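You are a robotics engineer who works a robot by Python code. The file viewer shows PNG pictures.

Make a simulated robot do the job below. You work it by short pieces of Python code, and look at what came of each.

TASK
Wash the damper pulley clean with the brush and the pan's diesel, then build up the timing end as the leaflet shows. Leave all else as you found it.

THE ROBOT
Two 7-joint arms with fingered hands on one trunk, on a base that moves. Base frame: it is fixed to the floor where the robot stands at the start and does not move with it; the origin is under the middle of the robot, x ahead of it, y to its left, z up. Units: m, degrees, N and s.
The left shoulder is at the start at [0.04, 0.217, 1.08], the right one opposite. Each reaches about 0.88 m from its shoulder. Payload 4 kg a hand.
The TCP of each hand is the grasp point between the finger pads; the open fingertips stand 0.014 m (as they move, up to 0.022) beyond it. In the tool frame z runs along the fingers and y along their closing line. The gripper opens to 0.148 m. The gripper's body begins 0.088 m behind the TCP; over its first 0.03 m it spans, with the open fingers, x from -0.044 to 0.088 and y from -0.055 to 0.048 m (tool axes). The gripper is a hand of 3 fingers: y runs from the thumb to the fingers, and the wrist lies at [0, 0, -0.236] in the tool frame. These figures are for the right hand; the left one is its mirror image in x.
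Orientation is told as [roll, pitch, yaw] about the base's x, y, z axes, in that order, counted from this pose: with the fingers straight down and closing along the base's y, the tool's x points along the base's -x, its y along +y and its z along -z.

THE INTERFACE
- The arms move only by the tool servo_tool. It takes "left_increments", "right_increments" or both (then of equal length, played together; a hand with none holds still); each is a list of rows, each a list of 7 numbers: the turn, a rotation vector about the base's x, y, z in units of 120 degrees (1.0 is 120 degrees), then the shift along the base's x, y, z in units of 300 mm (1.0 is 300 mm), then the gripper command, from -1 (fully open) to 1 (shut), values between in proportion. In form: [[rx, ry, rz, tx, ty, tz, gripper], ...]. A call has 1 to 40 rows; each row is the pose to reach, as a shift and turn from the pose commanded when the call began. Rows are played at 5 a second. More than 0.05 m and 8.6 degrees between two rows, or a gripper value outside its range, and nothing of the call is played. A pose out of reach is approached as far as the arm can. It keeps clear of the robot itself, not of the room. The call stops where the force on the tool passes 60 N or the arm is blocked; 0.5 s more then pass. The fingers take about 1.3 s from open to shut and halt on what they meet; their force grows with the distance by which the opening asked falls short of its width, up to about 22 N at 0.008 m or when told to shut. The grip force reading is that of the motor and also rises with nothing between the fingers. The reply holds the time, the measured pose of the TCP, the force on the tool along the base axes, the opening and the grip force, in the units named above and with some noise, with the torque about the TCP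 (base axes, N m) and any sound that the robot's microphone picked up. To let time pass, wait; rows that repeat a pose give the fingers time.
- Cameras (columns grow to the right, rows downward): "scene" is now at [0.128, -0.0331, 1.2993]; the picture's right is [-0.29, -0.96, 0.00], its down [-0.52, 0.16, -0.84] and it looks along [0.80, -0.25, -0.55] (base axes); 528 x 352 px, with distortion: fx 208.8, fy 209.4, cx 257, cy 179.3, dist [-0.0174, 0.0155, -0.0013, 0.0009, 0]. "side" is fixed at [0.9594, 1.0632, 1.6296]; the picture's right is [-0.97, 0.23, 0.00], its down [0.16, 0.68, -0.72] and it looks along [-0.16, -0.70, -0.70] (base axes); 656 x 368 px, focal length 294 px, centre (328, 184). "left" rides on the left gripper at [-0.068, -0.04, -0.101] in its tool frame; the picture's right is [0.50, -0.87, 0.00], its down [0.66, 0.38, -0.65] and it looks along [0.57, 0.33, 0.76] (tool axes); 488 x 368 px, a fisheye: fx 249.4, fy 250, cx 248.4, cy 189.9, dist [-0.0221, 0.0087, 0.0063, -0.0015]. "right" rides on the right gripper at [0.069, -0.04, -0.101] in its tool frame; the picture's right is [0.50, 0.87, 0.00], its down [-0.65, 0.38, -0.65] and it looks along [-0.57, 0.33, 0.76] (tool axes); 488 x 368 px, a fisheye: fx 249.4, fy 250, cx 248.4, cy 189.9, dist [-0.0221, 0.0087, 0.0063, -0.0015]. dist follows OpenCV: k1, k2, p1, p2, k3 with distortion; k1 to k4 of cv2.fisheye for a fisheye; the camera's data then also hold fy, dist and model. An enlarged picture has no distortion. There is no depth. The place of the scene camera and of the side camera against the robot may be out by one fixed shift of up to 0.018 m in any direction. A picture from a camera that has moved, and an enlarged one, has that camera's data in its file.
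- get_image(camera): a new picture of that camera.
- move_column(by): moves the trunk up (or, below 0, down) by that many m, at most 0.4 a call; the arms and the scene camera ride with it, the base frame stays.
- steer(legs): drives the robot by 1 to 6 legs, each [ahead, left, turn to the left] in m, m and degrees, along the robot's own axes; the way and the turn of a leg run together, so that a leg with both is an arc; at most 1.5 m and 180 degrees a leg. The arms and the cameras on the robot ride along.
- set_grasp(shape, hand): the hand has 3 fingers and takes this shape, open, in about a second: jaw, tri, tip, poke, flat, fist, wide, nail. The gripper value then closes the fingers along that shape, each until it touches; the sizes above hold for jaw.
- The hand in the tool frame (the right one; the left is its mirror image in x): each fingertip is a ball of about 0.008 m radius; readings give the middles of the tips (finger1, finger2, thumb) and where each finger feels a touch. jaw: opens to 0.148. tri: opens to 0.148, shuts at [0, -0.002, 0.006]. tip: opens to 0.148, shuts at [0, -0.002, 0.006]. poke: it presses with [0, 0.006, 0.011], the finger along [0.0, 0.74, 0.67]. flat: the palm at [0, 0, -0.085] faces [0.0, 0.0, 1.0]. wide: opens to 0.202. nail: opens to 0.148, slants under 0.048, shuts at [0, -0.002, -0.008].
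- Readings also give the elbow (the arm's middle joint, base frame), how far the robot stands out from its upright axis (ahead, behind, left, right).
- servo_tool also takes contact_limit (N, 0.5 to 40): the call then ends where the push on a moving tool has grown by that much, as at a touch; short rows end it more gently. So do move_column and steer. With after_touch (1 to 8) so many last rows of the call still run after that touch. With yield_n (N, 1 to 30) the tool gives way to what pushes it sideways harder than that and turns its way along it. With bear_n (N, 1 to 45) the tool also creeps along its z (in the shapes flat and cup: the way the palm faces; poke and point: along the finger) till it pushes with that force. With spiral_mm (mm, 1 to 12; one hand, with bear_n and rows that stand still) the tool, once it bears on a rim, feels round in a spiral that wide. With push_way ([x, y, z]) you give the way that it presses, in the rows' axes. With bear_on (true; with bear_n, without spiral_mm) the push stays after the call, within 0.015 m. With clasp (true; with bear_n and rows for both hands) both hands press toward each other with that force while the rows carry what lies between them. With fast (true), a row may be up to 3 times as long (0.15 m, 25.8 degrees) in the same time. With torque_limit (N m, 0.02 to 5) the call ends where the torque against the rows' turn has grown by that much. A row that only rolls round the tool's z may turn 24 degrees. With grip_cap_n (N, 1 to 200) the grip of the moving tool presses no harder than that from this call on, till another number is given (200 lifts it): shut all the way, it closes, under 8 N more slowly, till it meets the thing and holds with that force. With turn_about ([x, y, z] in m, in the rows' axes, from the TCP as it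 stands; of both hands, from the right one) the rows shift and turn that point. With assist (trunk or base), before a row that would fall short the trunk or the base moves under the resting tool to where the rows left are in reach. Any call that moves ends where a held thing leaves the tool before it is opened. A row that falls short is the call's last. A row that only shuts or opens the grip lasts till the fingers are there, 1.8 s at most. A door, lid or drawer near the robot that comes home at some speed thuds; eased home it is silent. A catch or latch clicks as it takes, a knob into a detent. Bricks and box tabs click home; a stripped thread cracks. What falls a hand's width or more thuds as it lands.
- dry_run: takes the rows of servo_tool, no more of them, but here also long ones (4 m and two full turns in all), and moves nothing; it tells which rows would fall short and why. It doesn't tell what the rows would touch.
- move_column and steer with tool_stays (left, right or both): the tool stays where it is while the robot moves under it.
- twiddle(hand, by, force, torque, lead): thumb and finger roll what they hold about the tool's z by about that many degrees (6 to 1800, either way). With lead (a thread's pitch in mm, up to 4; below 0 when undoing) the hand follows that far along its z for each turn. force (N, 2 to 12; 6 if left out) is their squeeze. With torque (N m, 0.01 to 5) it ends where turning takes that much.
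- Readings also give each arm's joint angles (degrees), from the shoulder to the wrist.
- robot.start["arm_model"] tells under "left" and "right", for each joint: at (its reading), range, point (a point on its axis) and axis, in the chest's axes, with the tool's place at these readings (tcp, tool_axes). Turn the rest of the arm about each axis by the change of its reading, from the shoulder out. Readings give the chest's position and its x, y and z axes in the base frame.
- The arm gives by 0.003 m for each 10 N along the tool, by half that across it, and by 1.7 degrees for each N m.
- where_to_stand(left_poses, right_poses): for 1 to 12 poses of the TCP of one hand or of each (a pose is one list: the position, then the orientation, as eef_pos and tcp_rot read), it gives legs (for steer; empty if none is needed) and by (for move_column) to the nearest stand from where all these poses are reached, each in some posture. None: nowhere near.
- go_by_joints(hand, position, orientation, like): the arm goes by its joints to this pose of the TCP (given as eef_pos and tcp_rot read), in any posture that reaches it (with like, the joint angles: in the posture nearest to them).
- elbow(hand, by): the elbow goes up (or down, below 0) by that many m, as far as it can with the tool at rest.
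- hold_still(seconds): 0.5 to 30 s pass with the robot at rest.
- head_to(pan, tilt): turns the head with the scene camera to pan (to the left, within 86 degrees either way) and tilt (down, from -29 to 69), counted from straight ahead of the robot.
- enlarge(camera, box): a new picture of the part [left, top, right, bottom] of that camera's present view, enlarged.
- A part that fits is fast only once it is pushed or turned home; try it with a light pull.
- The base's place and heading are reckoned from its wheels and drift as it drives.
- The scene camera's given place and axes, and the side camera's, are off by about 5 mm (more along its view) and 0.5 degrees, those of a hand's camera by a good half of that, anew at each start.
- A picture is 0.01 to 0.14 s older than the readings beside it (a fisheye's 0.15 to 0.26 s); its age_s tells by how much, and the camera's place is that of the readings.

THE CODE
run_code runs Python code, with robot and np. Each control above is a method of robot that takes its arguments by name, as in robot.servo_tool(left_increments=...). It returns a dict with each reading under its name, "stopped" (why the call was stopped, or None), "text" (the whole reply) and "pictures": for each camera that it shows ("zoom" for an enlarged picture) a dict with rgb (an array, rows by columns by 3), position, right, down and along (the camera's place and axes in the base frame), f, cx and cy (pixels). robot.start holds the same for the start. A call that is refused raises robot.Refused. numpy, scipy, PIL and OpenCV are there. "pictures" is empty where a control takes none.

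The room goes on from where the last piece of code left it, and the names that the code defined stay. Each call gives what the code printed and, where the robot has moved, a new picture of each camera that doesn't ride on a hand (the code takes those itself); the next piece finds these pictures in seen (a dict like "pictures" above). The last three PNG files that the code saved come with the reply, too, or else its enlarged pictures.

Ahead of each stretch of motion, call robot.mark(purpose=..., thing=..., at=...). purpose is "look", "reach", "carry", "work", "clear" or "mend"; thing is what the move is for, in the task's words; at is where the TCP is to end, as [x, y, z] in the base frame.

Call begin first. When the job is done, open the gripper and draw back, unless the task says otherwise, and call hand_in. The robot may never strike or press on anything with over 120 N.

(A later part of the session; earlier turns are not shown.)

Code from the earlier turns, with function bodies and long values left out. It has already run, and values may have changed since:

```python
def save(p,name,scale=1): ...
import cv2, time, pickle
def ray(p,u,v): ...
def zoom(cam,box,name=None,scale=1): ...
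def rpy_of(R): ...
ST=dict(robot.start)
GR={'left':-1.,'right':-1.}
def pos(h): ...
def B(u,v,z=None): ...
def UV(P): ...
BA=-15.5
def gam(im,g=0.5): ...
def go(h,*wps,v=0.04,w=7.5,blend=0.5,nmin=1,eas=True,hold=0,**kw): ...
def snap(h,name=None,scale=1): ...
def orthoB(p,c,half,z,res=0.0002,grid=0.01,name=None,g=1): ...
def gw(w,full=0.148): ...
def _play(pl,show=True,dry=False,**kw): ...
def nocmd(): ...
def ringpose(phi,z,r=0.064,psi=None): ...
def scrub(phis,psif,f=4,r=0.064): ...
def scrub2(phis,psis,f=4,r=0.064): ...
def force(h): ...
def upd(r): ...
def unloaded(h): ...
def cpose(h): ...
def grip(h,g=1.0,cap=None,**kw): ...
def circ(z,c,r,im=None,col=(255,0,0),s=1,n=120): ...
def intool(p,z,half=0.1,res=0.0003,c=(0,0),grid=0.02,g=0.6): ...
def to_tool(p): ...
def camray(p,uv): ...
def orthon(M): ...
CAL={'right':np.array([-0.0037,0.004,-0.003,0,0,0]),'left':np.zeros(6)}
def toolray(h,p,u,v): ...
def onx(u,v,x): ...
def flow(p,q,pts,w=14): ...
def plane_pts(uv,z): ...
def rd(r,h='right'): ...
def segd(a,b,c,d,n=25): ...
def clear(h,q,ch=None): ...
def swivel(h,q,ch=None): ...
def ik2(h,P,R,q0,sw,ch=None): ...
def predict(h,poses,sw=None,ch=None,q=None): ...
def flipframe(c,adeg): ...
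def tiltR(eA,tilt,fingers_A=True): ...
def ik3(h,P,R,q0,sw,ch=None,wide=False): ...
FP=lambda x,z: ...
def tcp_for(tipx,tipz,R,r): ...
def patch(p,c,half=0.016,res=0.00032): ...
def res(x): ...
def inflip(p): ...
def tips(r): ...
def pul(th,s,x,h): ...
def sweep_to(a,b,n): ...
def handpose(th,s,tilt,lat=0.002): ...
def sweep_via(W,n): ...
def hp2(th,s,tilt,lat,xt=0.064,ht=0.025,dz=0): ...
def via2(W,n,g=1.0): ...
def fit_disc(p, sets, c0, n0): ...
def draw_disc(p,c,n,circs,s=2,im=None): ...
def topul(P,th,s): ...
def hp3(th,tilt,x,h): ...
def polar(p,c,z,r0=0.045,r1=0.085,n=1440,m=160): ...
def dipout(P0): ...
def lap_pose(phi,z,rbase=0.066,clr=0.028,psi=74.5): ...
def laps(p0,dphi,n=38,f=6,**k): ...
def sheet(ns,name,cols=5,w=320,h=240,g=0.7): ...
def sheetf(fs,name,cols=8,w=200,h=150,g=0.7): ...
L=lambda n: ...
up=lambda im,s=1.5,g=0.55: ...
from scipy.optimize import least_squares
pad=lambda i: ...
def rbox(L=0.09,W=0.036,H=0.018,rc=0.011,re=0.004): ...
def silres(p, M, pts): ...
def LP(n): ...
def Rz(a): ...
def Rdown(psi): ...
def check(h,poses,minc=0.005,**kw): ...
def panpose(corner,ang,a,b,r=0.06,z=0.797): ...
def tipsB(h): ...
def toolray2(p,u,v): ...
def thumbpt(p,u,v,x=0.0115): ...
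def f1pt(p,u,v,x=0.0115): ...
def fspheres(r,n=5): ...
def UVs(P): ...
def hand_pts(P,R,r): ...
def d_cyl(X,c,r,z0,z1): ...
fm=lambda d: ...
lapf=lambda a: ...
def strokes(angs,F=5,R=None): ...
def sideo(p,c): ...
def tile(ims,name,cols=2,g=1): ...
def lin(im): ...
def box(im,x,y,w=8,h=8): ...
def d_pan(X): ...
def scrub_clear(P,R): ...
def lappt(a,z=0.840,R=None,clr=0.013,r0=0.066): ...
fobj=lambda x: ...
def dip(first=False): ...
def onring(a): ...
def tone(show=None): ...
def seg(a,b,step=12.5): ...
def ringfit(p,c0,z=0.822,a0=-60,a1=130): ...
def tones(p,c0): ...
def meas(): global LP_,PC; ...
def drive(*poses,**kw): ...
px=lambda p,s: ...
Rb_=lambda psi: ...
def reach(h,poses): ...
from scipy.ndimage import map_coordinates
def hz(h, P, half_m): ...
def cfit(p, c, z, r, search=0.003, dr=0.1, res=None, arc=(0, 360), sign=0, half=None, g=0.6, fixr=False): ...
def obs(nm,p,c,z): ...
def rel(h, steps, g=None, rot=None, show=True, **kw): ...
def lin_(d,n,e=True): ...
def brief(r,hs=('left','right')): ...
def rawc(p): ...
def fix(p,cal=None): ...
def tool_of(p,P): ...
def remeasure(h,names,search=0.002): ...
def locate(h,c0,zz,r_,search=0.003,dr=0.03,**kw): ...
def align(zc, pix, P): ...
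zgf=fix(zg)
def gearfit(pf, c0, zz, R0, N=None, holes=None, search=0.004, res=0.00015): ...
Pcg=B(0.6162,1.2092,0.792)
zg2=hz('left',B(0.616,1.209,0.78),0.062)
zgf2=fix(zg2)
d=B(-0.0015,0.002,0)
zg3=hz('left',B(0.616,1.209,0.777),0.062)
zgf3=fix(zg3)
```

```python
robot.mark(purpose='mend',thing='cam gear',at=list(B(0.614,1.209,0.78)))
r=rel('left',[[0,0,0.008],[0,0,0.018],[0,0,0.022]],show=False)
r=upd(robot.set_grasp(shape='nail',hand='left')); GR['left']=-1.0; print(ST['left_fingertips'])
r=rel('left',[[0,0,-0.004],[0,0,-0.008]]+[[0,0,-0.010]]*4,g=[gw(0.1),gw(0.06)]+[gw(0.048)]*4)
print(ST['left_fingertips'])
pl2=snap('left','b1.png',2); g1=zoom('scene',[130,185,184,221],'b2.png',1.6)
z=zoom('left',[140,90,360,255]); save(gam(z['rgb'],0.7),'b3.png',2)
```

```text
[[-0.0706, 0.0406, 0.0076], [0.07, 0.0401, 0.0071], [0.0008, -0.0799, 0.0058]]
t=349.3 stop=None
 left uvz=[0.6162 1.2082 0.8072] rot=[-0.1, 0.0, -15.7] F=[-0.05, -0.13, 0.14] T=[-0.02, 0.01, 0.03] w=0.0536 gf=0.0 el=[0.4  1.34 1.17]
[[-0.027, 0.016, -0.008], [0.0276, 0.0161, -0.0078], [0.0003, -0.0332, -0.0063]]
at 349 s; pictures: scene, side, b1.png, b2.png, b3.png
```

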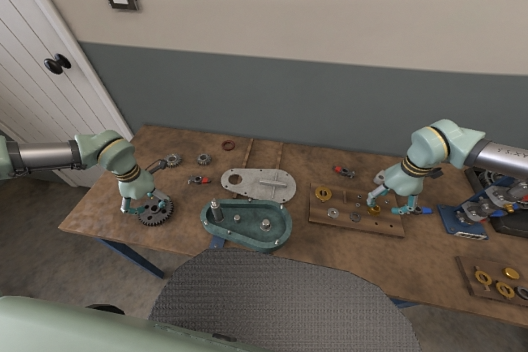

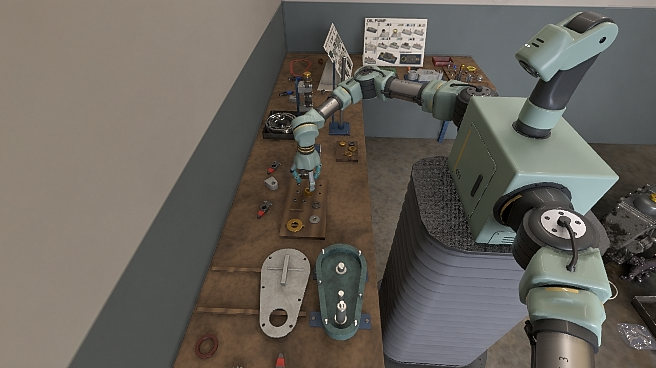

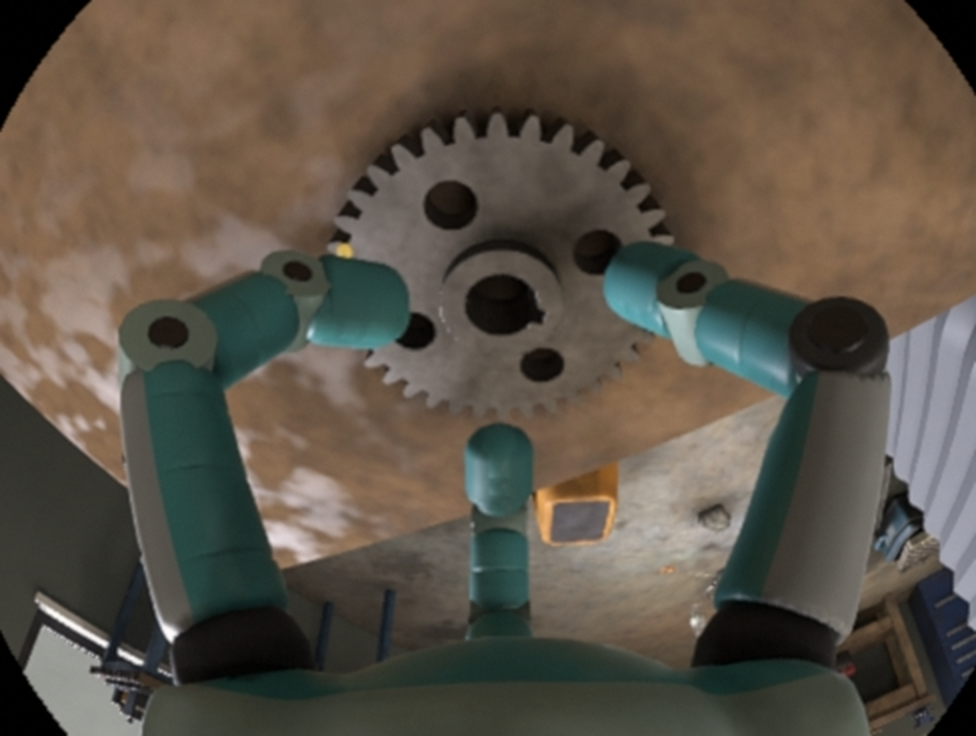

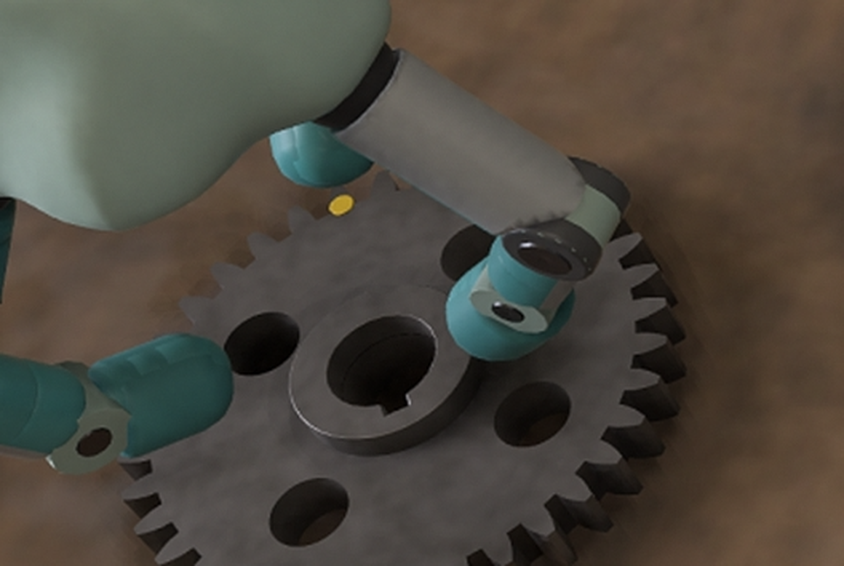

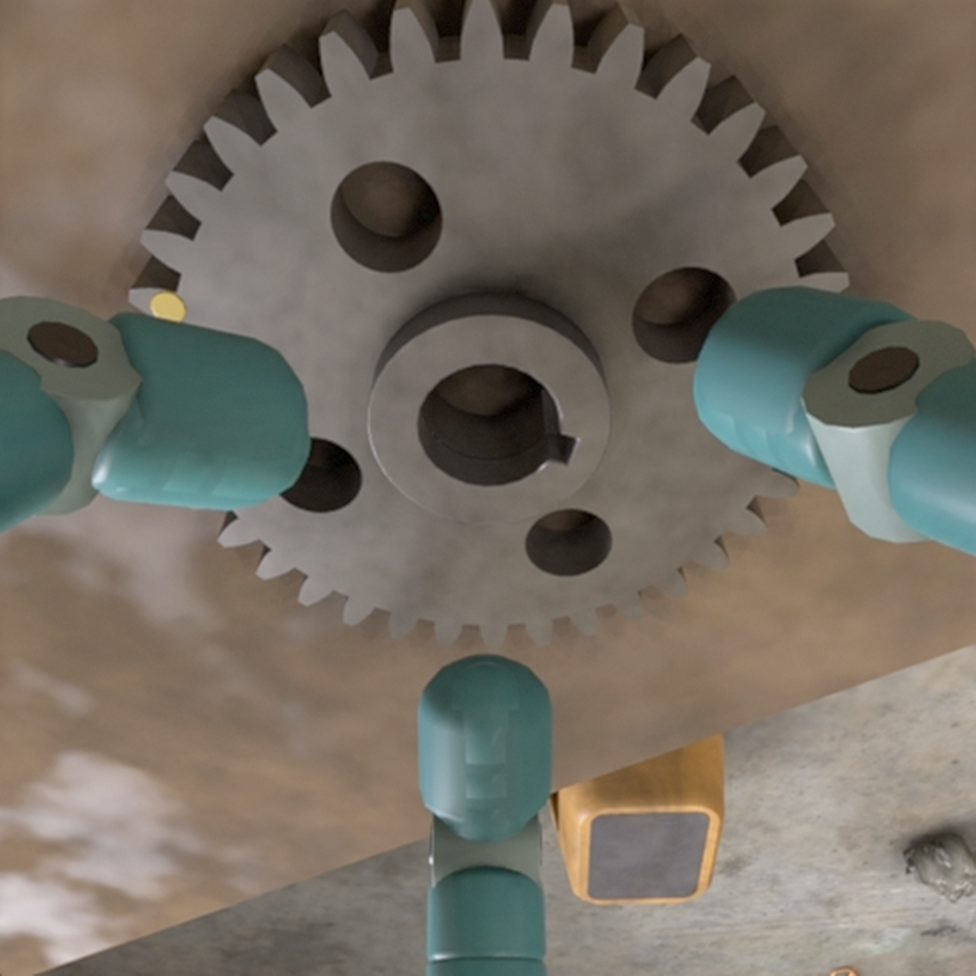

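```python
sR=dict(robot.start['pictures']['right']); sR['hand']='right'; sL=dict(robot.start['pictures']['left']); sL['hand']='left'
cx=sR['cx']; X,Y=np.meshgrid(np.arange(488,dtype=np.float32),np.arange(368,dtype=np.float32))
Lm=cv2.remap(np.ascontiguousarray(sL['rgb']),2*cx-X,Y,cv2.INTER_CUBIC)
tile([up(sR['rgb'],1.9,0.7),up(Lm,1.9,0.7)],'b1.png',2)
```

```text
at 349 s; pictures: b1.png
```

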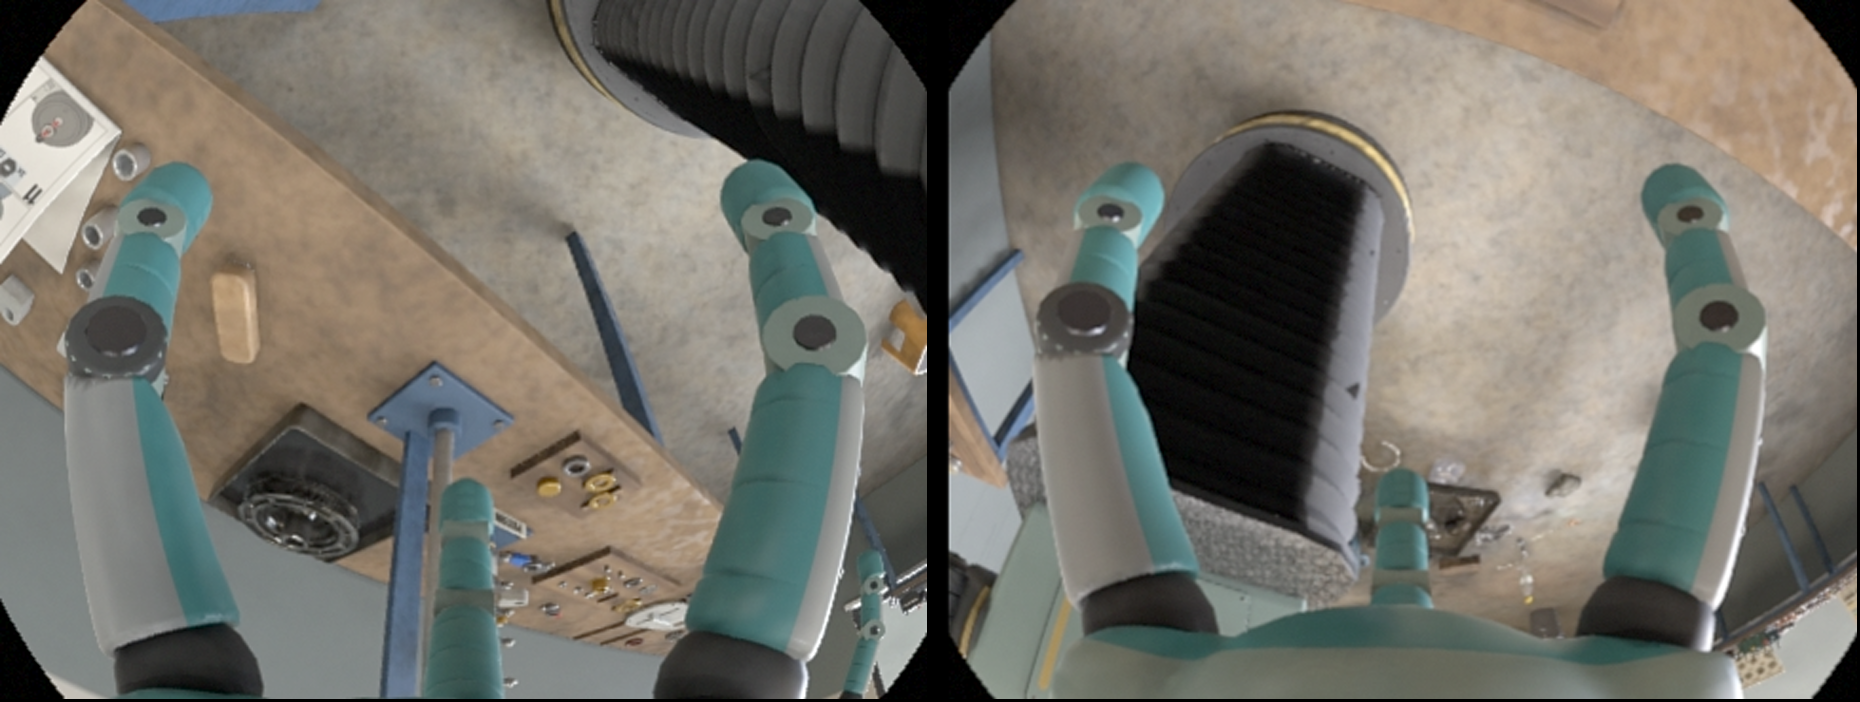

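```python
def blob(im,q,rad):
    I=cv2.resize(im,None,fx=6,fy=6,interpolation=cv2.INTER_CUBIC).astype(float); g=I[...,1]
    x,y=(q[0]+0.5)/1.9*6,(q[1]+0.5)/1.9*6; rr=int(rad/1.9*6)
    for _ in range(3):
        yy,xx=np.mgrid[int(y)-rr:int(y)+rr,int(x)-rr:int(x)+rr]; v=g[yy,xx]; mk=((xx-x)**2+(yy-y)**2<rr*rr)
        th=(np.percentile(v[mk],15)+np.percentile(v[mk],85))/2; w=mk&(v<th)
        w=cv2.morphologyEx(w.astype(np.uint8),cv2.MORPH_CLOSE,np.ones((15,15),np.uint8))>0; x,y=xx[w].mean(),yy[w].mean()
    return np.array([(x+0.5)/6-0.5,(y+0.5)/6-0.5])
qR=[blob(sR['rgb'],(152,216),19),np.array(px((112,331),1.9)),blob(sR['rgb'],(776,216),19),blob(sR['rgb'],(815,332),31)]+[np.array(px(q,1.9)) for q in((466,479),(466,528),(466,599))]
qL=[blob(Lm,(181,212),17),np.array(px((152,311),1.9)),blob(Lm,(760,214),17),blob(Lm,(788,318),27)]+[np.array(px(q,1.9)) for q in((472,469),(472,515),(471,578))]
def tray(p,q,cal=None):
    f=fix(p,cal); o,d=ray(f,*q); return f['Rt'].T@(o-f['tcp']),f['Rt'].T@d
P3=[]
for i,q in enumerate(qR):
    o,d=tray(sR,q)
    if i<2: P3.append(o+d*(0.011-o[0])/d[0])
    elif i<4: n=np.array([0.5,-0.866,0]); P3.append(o+d*(0.011-o@n)/(d@n))
    else: n=np.array([-0.866,0.5,0]); P3.append(o+d*([0.078,0.068,0.062][i-4]-o@n)/(d@n))
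print(np.round(P3,4))
def resL(c):
    out=[]
    for i,(P,q) in enumerate(zip(P3,qL)):
        o,d=tray(sL,(2*cx-q[0],q[1]),c); v=P*[-1,1,1]-o; out+=list(np.cross(v/np.linalg.norm(v),d)*250*(1 if i in(0,2,3) else 0.6))
    return np.r_[out,c[3:]/np.radians(0.5)*0.4]
s=least_squares(resL,np.zeros(6),x_scale=[.001]*3+[.005]*3); print(s.x[:3].round(4),np.degrees(s.x[3:]).round(2),np.abs(s.fun).max().round(2)); print(CAL['right'][:3],np.degrees(CAL['right'][3:]))
```

```text
[[ 0.011  -0.0766 -0.0193]
 [ 0.011  -0.0654 -0.0494]
 [ 0.0717  0.0287 -0.0198]
 [ 0.0625  0.0234 -0.0498]
 [-0.0675  0.0391  0.0121]
 [-0.0587  0.0344 -0.0155]
 [-0.0533  0.0316 -0.0439]]
[-0.0003  0.0024 -0.0015] [0.4  0.15 0.1 ] 0.58
[-0.002   0.0039  0.007 ] [-0.1156 -0.2279 -0.1203]
at 349 s; pictures: none, as the robot has not moved
```

```python
CAL['left']=s.x.copy()
m=locate('left',UV(pos('left'))[:2],0.7822,0.0108,search=0.004,dr=0.05); m2=locate('left',m['c'],0.7822,0.0186,search=0.001,dr=0.03); tile([m['ov'],m2['ov']],'b1.png',2)
d=(m['d']+m2['d'])/2-m['zf']['Rt']@np.array([0,-0.0005,0]); d[2]=0; print(UV(d))
if np.linalg.norm(m['c']-m2['c'])<0.001:
    robot.mark(purpose='reach',thing='cam gear',at=list(B(*m['c'],0.778)))
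    r=rel('left',[d*0.6+[0,0,-0.005],d+[0,0,-0.010],d+[0,0,-0.015],d+[0,0,-0.020]]+[d+[0,0,-z] for z in np.arange(0.0235,0.0361,0.0025)],g=gw(0.048),contact_limit=3)
    print(ST['left_fingertips']); g1=zoom('scene',[130,190,184,226],'b2.png',1.6)
```

```text
at [0.6123 1.211 ] r 0.0112 from tcp uvz [-0.0038  0.0015 -0.0268] tool [0.0038 0.0014 0.0268]
at [0.6123 1.211 ] r 0.0190 from tcp uvz [-0.0037  0.0015 -0.0268] tool [0.0038 0.0014 0.0268]
[-0.0037  0.002   0.    ]
t=352.2 stop=stopped in row 10 (left hand): the force on the tool changed by as much as 
 left uvz=[0.6116 1.211  0.7748] rot=[-0.1, 0.0, -15.7] F=[-0.8, -0.5, 1.2] T=[0.03, -0.02, -0.03] w=0.0484 gf=0.0 el=[0.41 1.34 1.16]
   touch=[[-0.0239, 0.0146, 0.0001], [0.024, 0.0134, -0.0001], None]
[[-0.0286, 0.0159, -0.0087], [0.0268, 0.0163, -0.0086], [0.0003, -0.0321, -0.0085]]
at 352 s; pictures: scene, side, b1.png, b2.png
```

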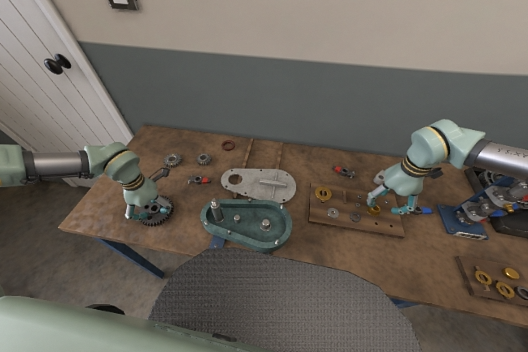

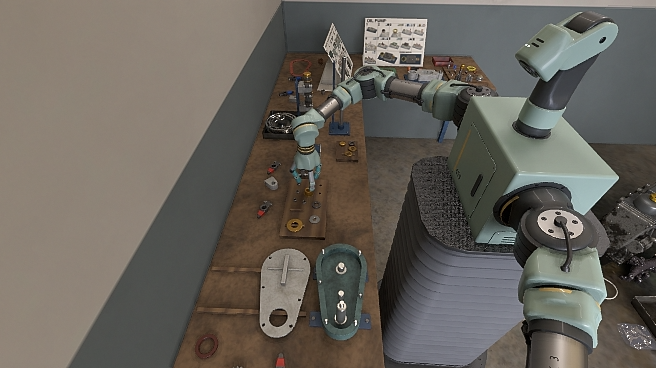

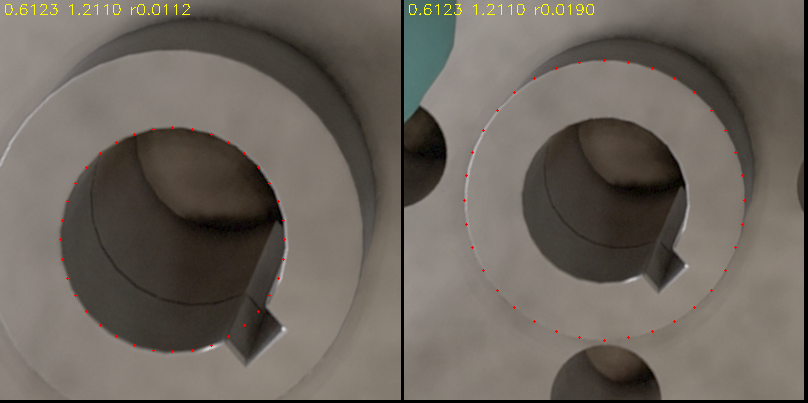

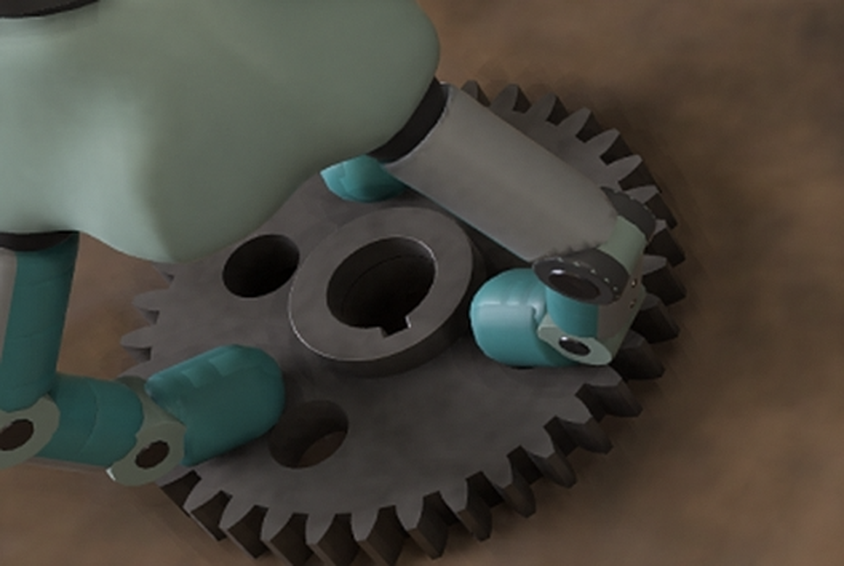

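```python
r=rel('left',[[0,0,0]]*6,g=[gw(0.04),gw(0.03)]+[1.0]*4,grip_cap_n=12,bear_n=5)
print(ST['left_fingertips'])
tt=ST['left_touch']
if ST['left_gripper_width']>0.033:
    r=rel('left',[[0,0,z] for z in (0.002,0.004,0.006,0.008,0.008,0.008,0.008)])
    print(ST['left_fingertips'])
g1=zoom('scene',[130,190,184,226],'b2.png',1.6)
```

```text
t=353.2 stop=stopped in row 1 (left hand): the held thing left the tool; the commanded p
 left uvz=[0.6099 1.2099 0.7738] rot=[-0.1, 0.0, -15.7] F=[1.9, 0.3, -0.6] T=[0.03, -0.01, -0.01] w=0.0356 gf=12.0 el=[0.41 1.34 1.16]
   touch=[[-0.0174, 0.0095, -0.0071], [0.0148, 0.0082, -0.0077], [-0.0004, -0.0182, -0.0075]]
[[-0.0219, 0.0138, -0.0108], [0.0197, 0.0101, -0.01], [0.0, -0.0253, -0.009]]
t=354.8 stop=None
 left uvz=[0.6115 1.2107 0.7793] rot=[-0.1, 0.1, -15.7] F=[0.38, -0.17, -5.82] T=[0.0, 0.0, -0.03] w=0.0293 gf=11.9 el=[0.41 1.34 1.16]
   touch=[[-0.0161, 0.0106, -0.0017], [0.017, 0.0068, -0.0016], [0.0, -0.0189, 0.0004]]
[[-0.0196, 0.013, -0.0083], [0.0191, 0.0111, -0.0088], [0.0, -0.024, -0.0076]]
at 355 s; pictures: scene, side, b2.png
```

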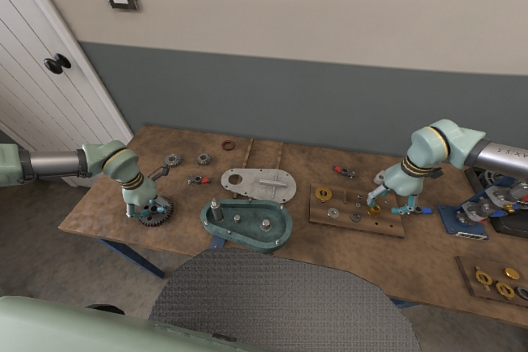

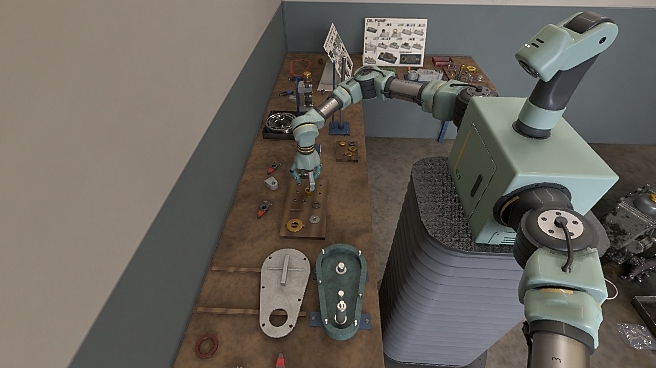

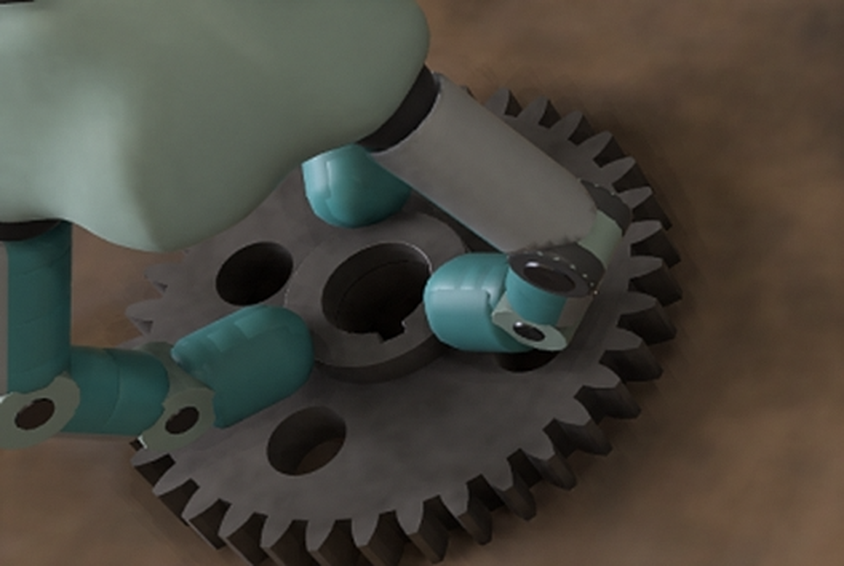

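```python
r=rel('left',[[0,0,z] for z in (0.0,0.0,0.0015,0.003,0.004,0.004,0.004,0.004)],g=1.0,grip_cap_n=17)
print(ST['left_fingertips'])
g1=zoom('scene',[130,190,184,226],'b2.png',1.6)
```

```text
t=355.9 stop=stopped in row 4 (left hand): the held thing left the tool; the commanded p
 left uvz=[0.612  1.2102 0.7822] rot=[-0.1, 0.0, -15.7] F=[-0.3, 0.4, -0.2] T=[-0.01, 0.01, 0.0] w=0.007 gf=0.1 el=[0.41 1.34 1.16]
[[-0.0095, 0.0054, -0.0085], [0.0095, 0.005, -0.0077], [0.0008, -0.0125, -0.0076]]
at 356 s; pictures: scene, side, b2.png
```

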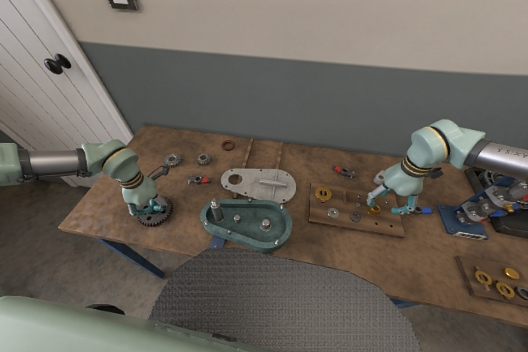

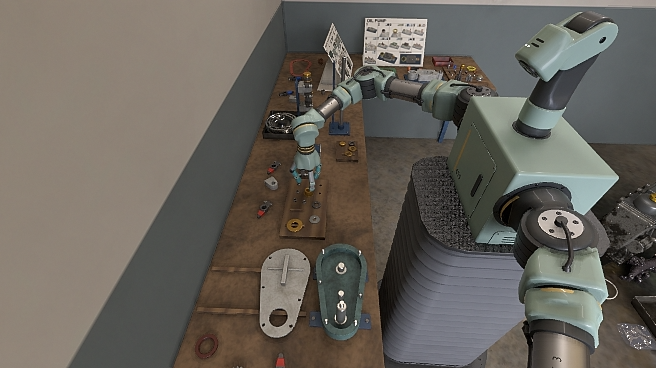

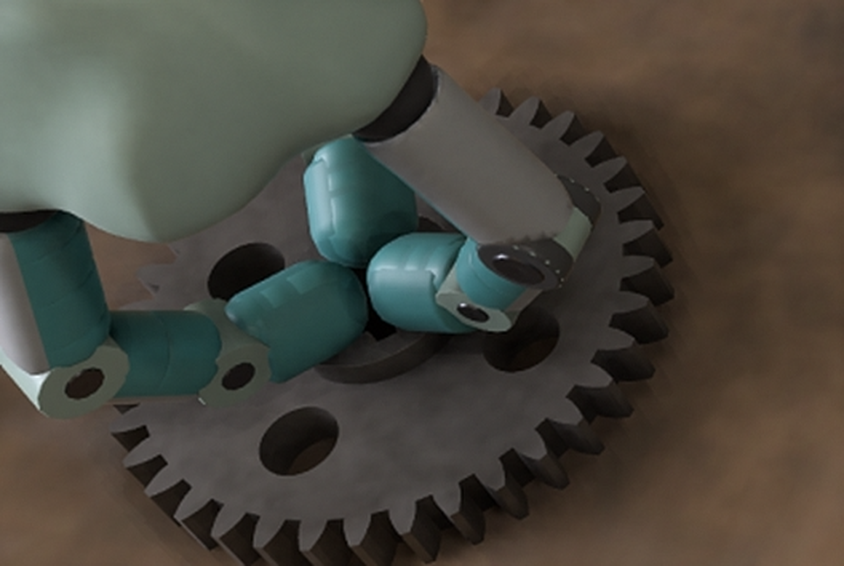

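```python
robot.mark(purpose='mend',thing='cam gear',at=list(B(0.611,1.211,0.779)))
r=rel('left',[[0,0,0.01],[0,0,0.025],[0,0,0.04]],g=gw(0.03),show=False)
r=upd(robot.set_grasp(shape='tip',hand='left')); GR['left']=-1.0; nocmd()
r=go('left',(B(0.6105,1.2115,0.812),Rb_(-54),gw(0.135)),v=0.03,hold=4)
def camfit(h,c0,zz,a0,show='b1.png',search=0.003):
    z=hz(h,B(*c0,zz),0.06); zf=fix(z); cs=[]; ovs=[]
    for k in range(4):
        a=np.radians(a0+45+90*k); c,rr,ov=cfit(zf,np.array(c0)+0.033*np.array([np.cos(a),np.sin(a)]),zz,0.0078,search=search,dr=0.03,half=0.015); cs.append(c); ovs.append(ov)
    cs=np.array(cs); c=cs.mean(0); d=cs-c; ang=np.mean([(np.degrees(np.arctan2(d[k,1],d[k,0]))-45-90*k-a0+180)%360-180 for k in range(4)])+a0
    print('centre',c.round(4),'dot angle %.2f'%ang,'radii',np.linalg.norm(d,axis=1).round(4),'from tcp',UV(B(*c,zz)-zf['tcp']).round(4),'yaw_b %.2f'%(rpy_of(zf['Rt'])[2]-BA))
    if show: tile(ovs,show,4)
    return dict(z=z,zf=zf,c=c,ang=ang,d=B(*c,zz)-zf['tcp'],cs=cs)
m=camfit('left',(0.6105,1.2125),0.7742,41); pl2=snap('left','b2.png',1.5)
```

```text
t=360.9 stop=None
 left uvz=[0.6101 1.2108 0.8109] rot=[0.3, -0.3, -69.5] F=[0.19, 0.25, -0.09] T=[-0.04, 0.0, 0.01] w=0.1339 gf=0.1 el=[0.39 1.34 1.18]
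centre [0.6119 1.2122] dot angle 42.38 radii [0.0331 0.0332 0.0331 0.0332] from tcp [ 0.0003  0.0004 -0.0381] yaw_b -54.05
at 361 s; pictures: scene, side, b1.png, b2.png
```

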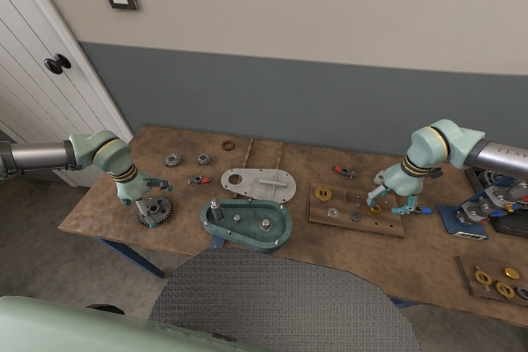

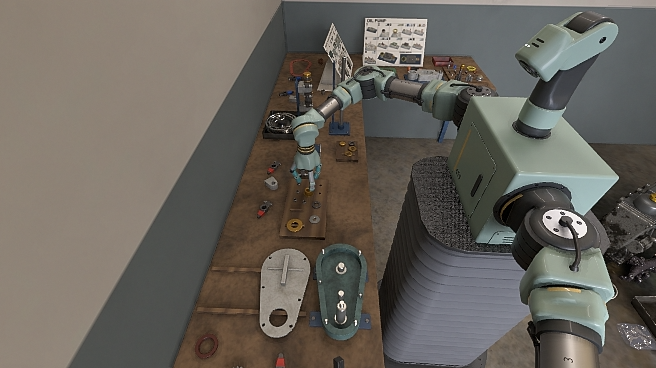

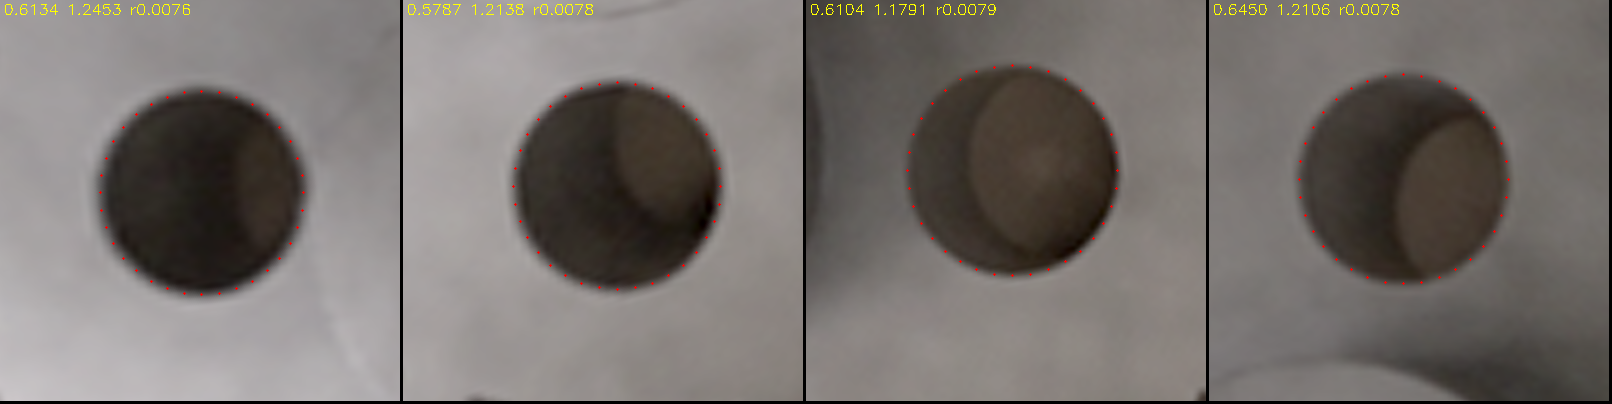

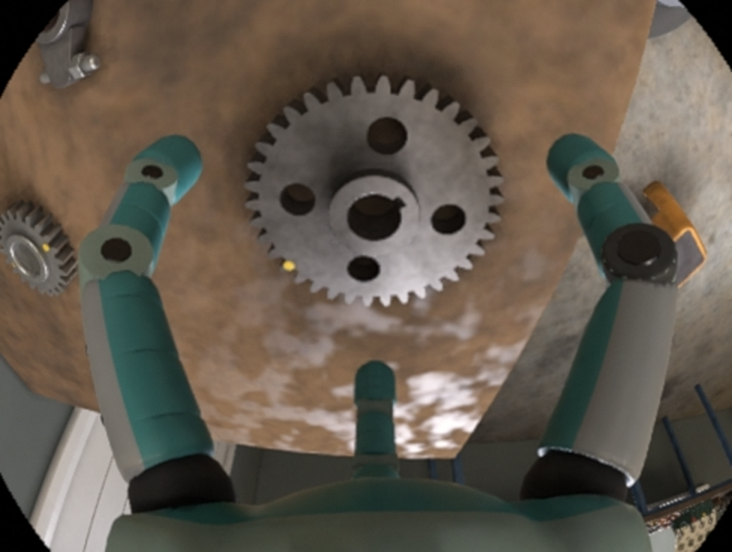

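```python
d=m['d'].copy(); d[2]=0; zs=[0.008,0.016,0.024,0.029]+list(np.arange(0.0315,0.0391,0.0015))
r=rel('left',[d+[0,0,-z] for z in zs],rot=[[0,0,1.4]]*len(zs),g=gw(0.126),contact_limit=3)
print(ST['left_fingertips'])
r=rel('left',[[0,0,0]]*4,g=[gw(0.116),gw(0.10),gw(0.10),gw(0.10)],grip_cap_n=18)
print(ST['left_fingertips'])
robot.mark(purpose='carry',thing='cam gear',at=list(B(0.6135,0.8355,0.844)))
r=rel('left',[[0,0,z] for z in (0.002,0.005,0.009,0.012,0.012,0.012,0.012,0.012)])
print(ST['left_fingertips'])
g1=zoom('scene',[125,185,190,228],'b2.png',1.6)
```

```text
t=363.6 stop=None
 left uvz=[0.6114 1.2121 0.7742] rot=[0.3, -0.4, -68.2] F=[-0.2, -0.2, 1.2] T=[0.08, 0.02, 0.01] w=0.1244 gf=0.0 el=[0.41 1.34 1.17]
   touch=[None, [0.067, 0.0377, 0.0137], None]
[[-0.061, 0.0347, 0.0062], [0.0619, 0.0347, 0.0064], [-0.0007, -0.0707, 0.0066]]
t=364.9 stop=None
 left uvz=[0.6114 1.2126 0.7758] rot=[0.4, -0.2, -68.1] F=[0.27, 0.48, 5.58] T=[0.12, -0.08, -0.07] w=0.1084 gf=18.4 el=[0.41 1.34 1.17]
   touch=[[-0.0496, 0.0288, 0.0095], [0.051, 0.0294, 0.0093], [-0.0003, -0.0572, 0.0064]]
[[-0.0523, 0.0303, 0.0073], [0.0532, 0.0293, 0.0073], [-0.0003, -0.0595, 0.0071]]
t=367.3 stop=stopped in row 8 (left hand): the held thing left the tool; the commanded p
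 left uvz=[0.6115 1.2114 0.7875] rot=[0.2, -0.3, -68.0] F=[-0.12, 0.13, -5.01] T=[-0.01, -0.03, -0.01] w=0.0997 gf=0.0 el=[0.4  1.34 1.17]
[[-0.0497, 0.0286, 0.0061], [0.0495, 0.029, 0.0064], [0.0005, -0.0579, 0.006]]
at 367 s; pictures: scene, side, b2.png
```

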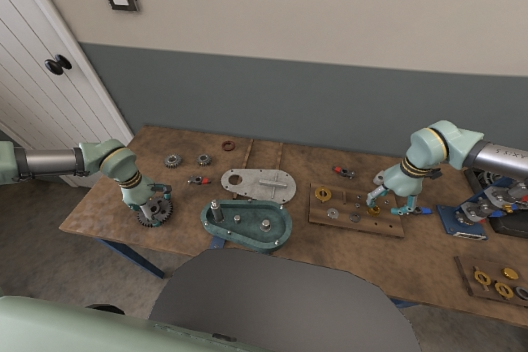

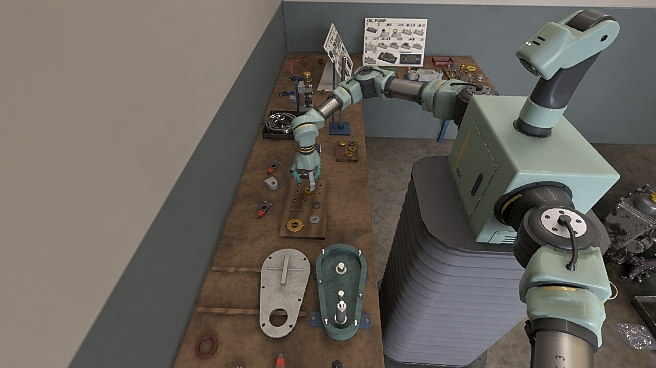

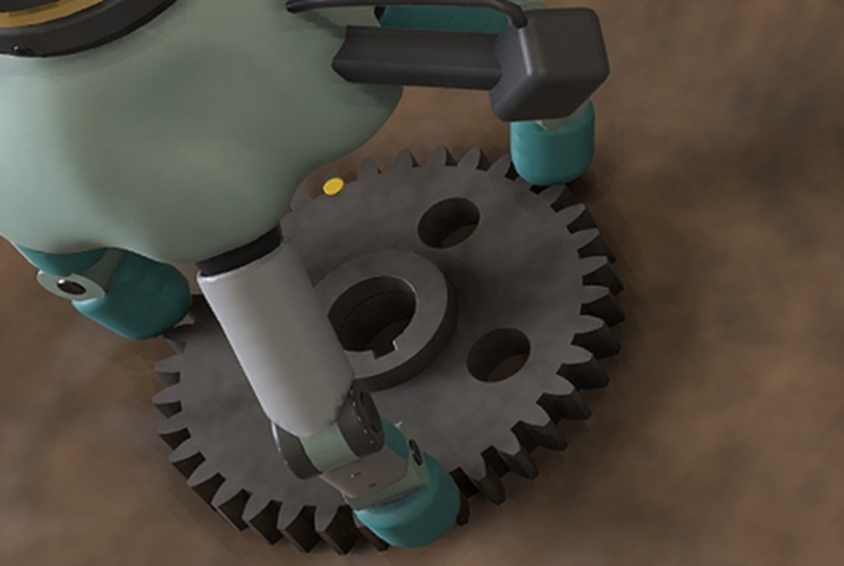

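```python
robot.mark(purpose='mend',thing='cam gear',at=list(B(0.611,1.212,0.775)))
r=rel('left',[[0,0,0]]*2,g=gw(0.126),show=False)
m=camfit('left',(0.6115,1.212),0.7730,42.4)
d=m['d'].copy(); d[2]=0
r=rel('left',[d+[0,0,-z] for z in (0.005,0.009,0.011,0.0125,0.014,0.0155,0.017)],g=gw(0.122),contact_limit=5)
r=rel('left',[[0,0,0]]*3,g=[gw(0.112),1.0,1.0],grip_cap_n=200)
print(ST['left_fingertips'])
def ginfo(h): print('  tips',np.round(ST[h+'_fingertips'],4).tolist())
r=rel('left',[[0,0,z] for z in (0.002,0.004,0.006,0.006,0.006)]); ginfo('left')
m=camfit('left',m['c'],0.7755,m['ang'],search=0.004)
```

```text
centre [0.6113 1.2143] dot angle 42.60 radii [0.0335 0.0335 0.0334 0.0334] from tcp [-0.0006  0.0014 -0.0154] yaw_b -52.60
t=370.1 stop=None
 left uvz=[0.6126 1.2144 0.7743] rot=[0.4, -0.1, -68.0] F=[-0.5, -0.4, 5.0] T=[0.25, 0.03, 0.01] w=0.1199 gf=0.1 el=[0.41 1.33 1.17]
   touch=[None, [0.0638, 0.0345, 0.0142], [0.002, -0.0715, 0.0126]]
t=371.4 stop=None
 left uvz=[0.6111 1.2126 0.7752] rot=[0.7, -0.1, -68.0] F=[-0.2, 0.02, 7.05] T=[0.14, -0.16, -0.03] w=0.0896 gf=22.1 el=[0.41 1.33 1.17]
   touch=[[-0.0473, 0.0255, 0.0104], [0.0473, 0.0264, 0.01], [-0.0003, -0.0531, 0.0058]]
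[[-0.0463, 0.0258, 0.0068], [0.0459, 0.0258, 0.0056], [-0.0002, -0.0514, 0.0061]]
t=372.5 stop=None
 left uvz=[0.6108 1.2131 0.7756] rot=[0.2, -0.2, -68.0] F=[-0.32, -1.49, -4.8] T=[0.09, -0.06, 0.01] w=0.0897 gf=21.8 el=[0.41 1.34 1.17]
   touch=[[-0.0468, 0.0256, 0.01], [0.0472, 0.0262, 0.0097], [0.0003, -0.0529, 0.006]]
  tips [[-0.0463, 0.0258, 0.0068], [0.0459, 0.0258, 0.0056], [-0.0002, -0.0514, 0.0061]]
centre [0.6118 1.2141] dot angle 42.45 radii [0.0333 0.0332 0.0331 0.0331] from tcp [-0.0002  0.0006 -0.0011] yaw_b -52.58
at 373 s; pictures: scene, side, b1.png
```

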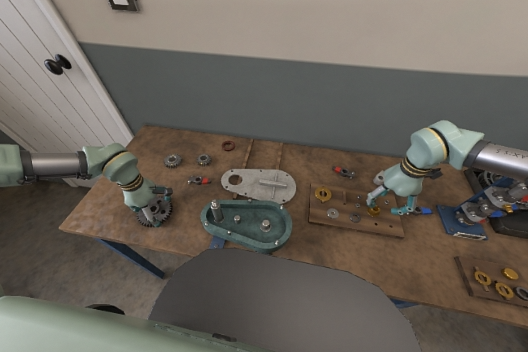

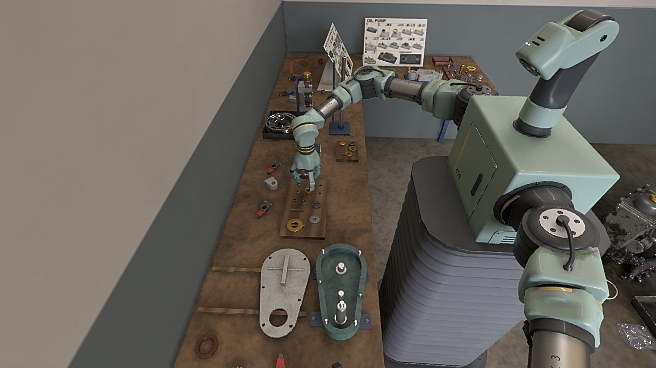

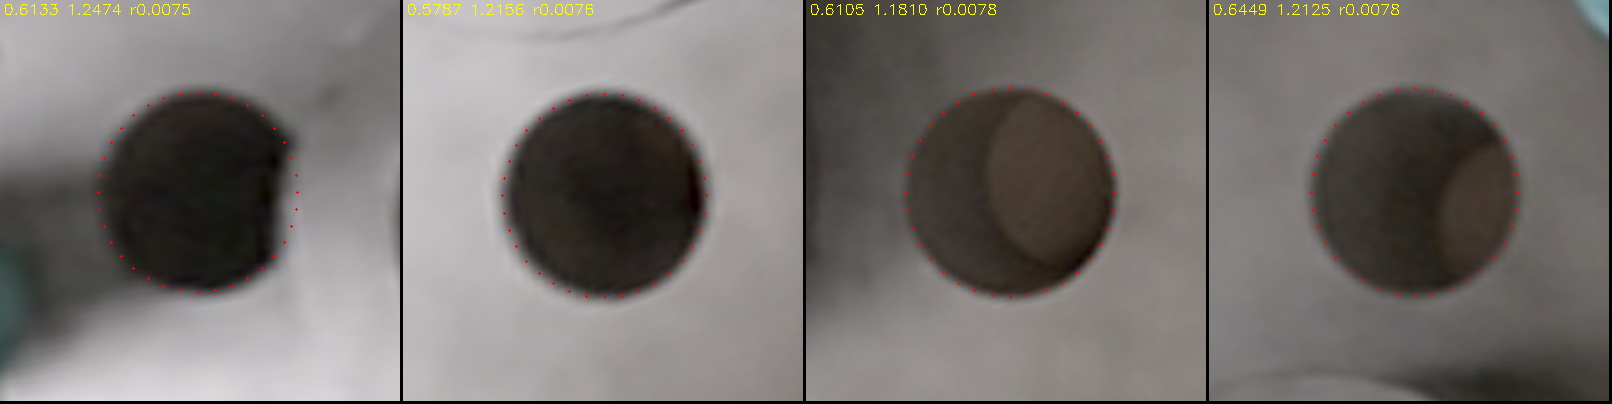

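```python
def camz(h,c0,a0,zguess):
    # height of the gear's face in the tool frame, from the spread of its holes
    m=camfit(h,c0,zguess,a0,search=0.003,show=None); rr=np.linalg.norm(m['cs']-m['c'],axis=1).mean(); cz=m['zf']['position'][2]
    z=cz-(cz-zguess)*0.03315/rr; print('  face z %.4f  below tcp %.4f'%(z,m['zf']['tcp'][2]-z)); m['zface']=z; return m
m=camz('left',m['c'],m['ang'],0.7755)
r=rel('left',[[0,0,z] for z in (0.002,0.005,0.005,0.005,0.005,0.005)]); ginfo('left')
m=camz('left',m['c'],m['ang'],0.7805)
r=upd(robot.hold_still(seconds=1.0)); brief(r,('left',)); ginfo('left')
m=camz('left',m['c'],m['ang'],0.7805)
pl2=snap('left','b1.png',2); g1=zoom('scene',[125,185,190,228],'b2.png',1.6)
```

```text
centre [0.6118 1.2141] dot angle 42.45 radii [0.0332 0.0332 0.0331 0.0331] from tcp [-0.0002  0.0006 -0.0011] yaw_b -52.58
  face z 0.7755  below tcp 0.0011
t=373.8 stop=None
 left uvz=[0.6101 1.2157 0.7793] rot=[0.2, -0.4, -67.9] F=[0.0, -0.26, -8.08] T=[0.0, 0.02, 0.02] w=0.0893 gf=21.9 el=[0.4  1.34 1.17]
   touch=[[-0.0472, 0.0265, 0.0104], [0.0473, 0.0269, 0.0089], [-0.0001, -0.0531, 0.006]]
  tips [[-0.0463, 0.0258, 0.0068], [0.0459, 0.0258, 0.0056], [-0.0002, -0.0514, 0.0061]]
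centre [0.6104 1.2143] dot angle 42.41 radii [0.0328 0.0328 0.0327 0.0327] from tcp [-0.     -0.0002  0.0001] yaw_b -52.63
  face z 0.7792  below tcp 0.0012
t=374.8 stop=None
 left uvz=[0.6101 1.2157 0.7793] rot=[0.2, -0.4, -67.9] F=[-0.03, -0.24, -8.02] T=[-0.03, -0.02, -0.03] w=0.0893 gf=21.7 el=[0.4  1.34 1.17]
   touch=[[-0.047, 0.0269, 0.0101], [0.0473, 0.0266, 0.0097], [-0.0001, -0.053, 0.0058]]
  tips [[-0.0463, 0.0258, 0.0068], [0.0459, 0.0258, 0.0056], [-0.0002, -0.0514, 0.0061]]
centre [0.6104 1.214 ] dot angle 42.42 radii [0.0329 0.0328 0.0327 0.0327] from tcp [ 0.     -0.0003  0.0002] yaw_b -52.63
  face z 0.7792  below tcp 0.0011
at 375 s; pictures: scene, side, b1.png, b2.png
```

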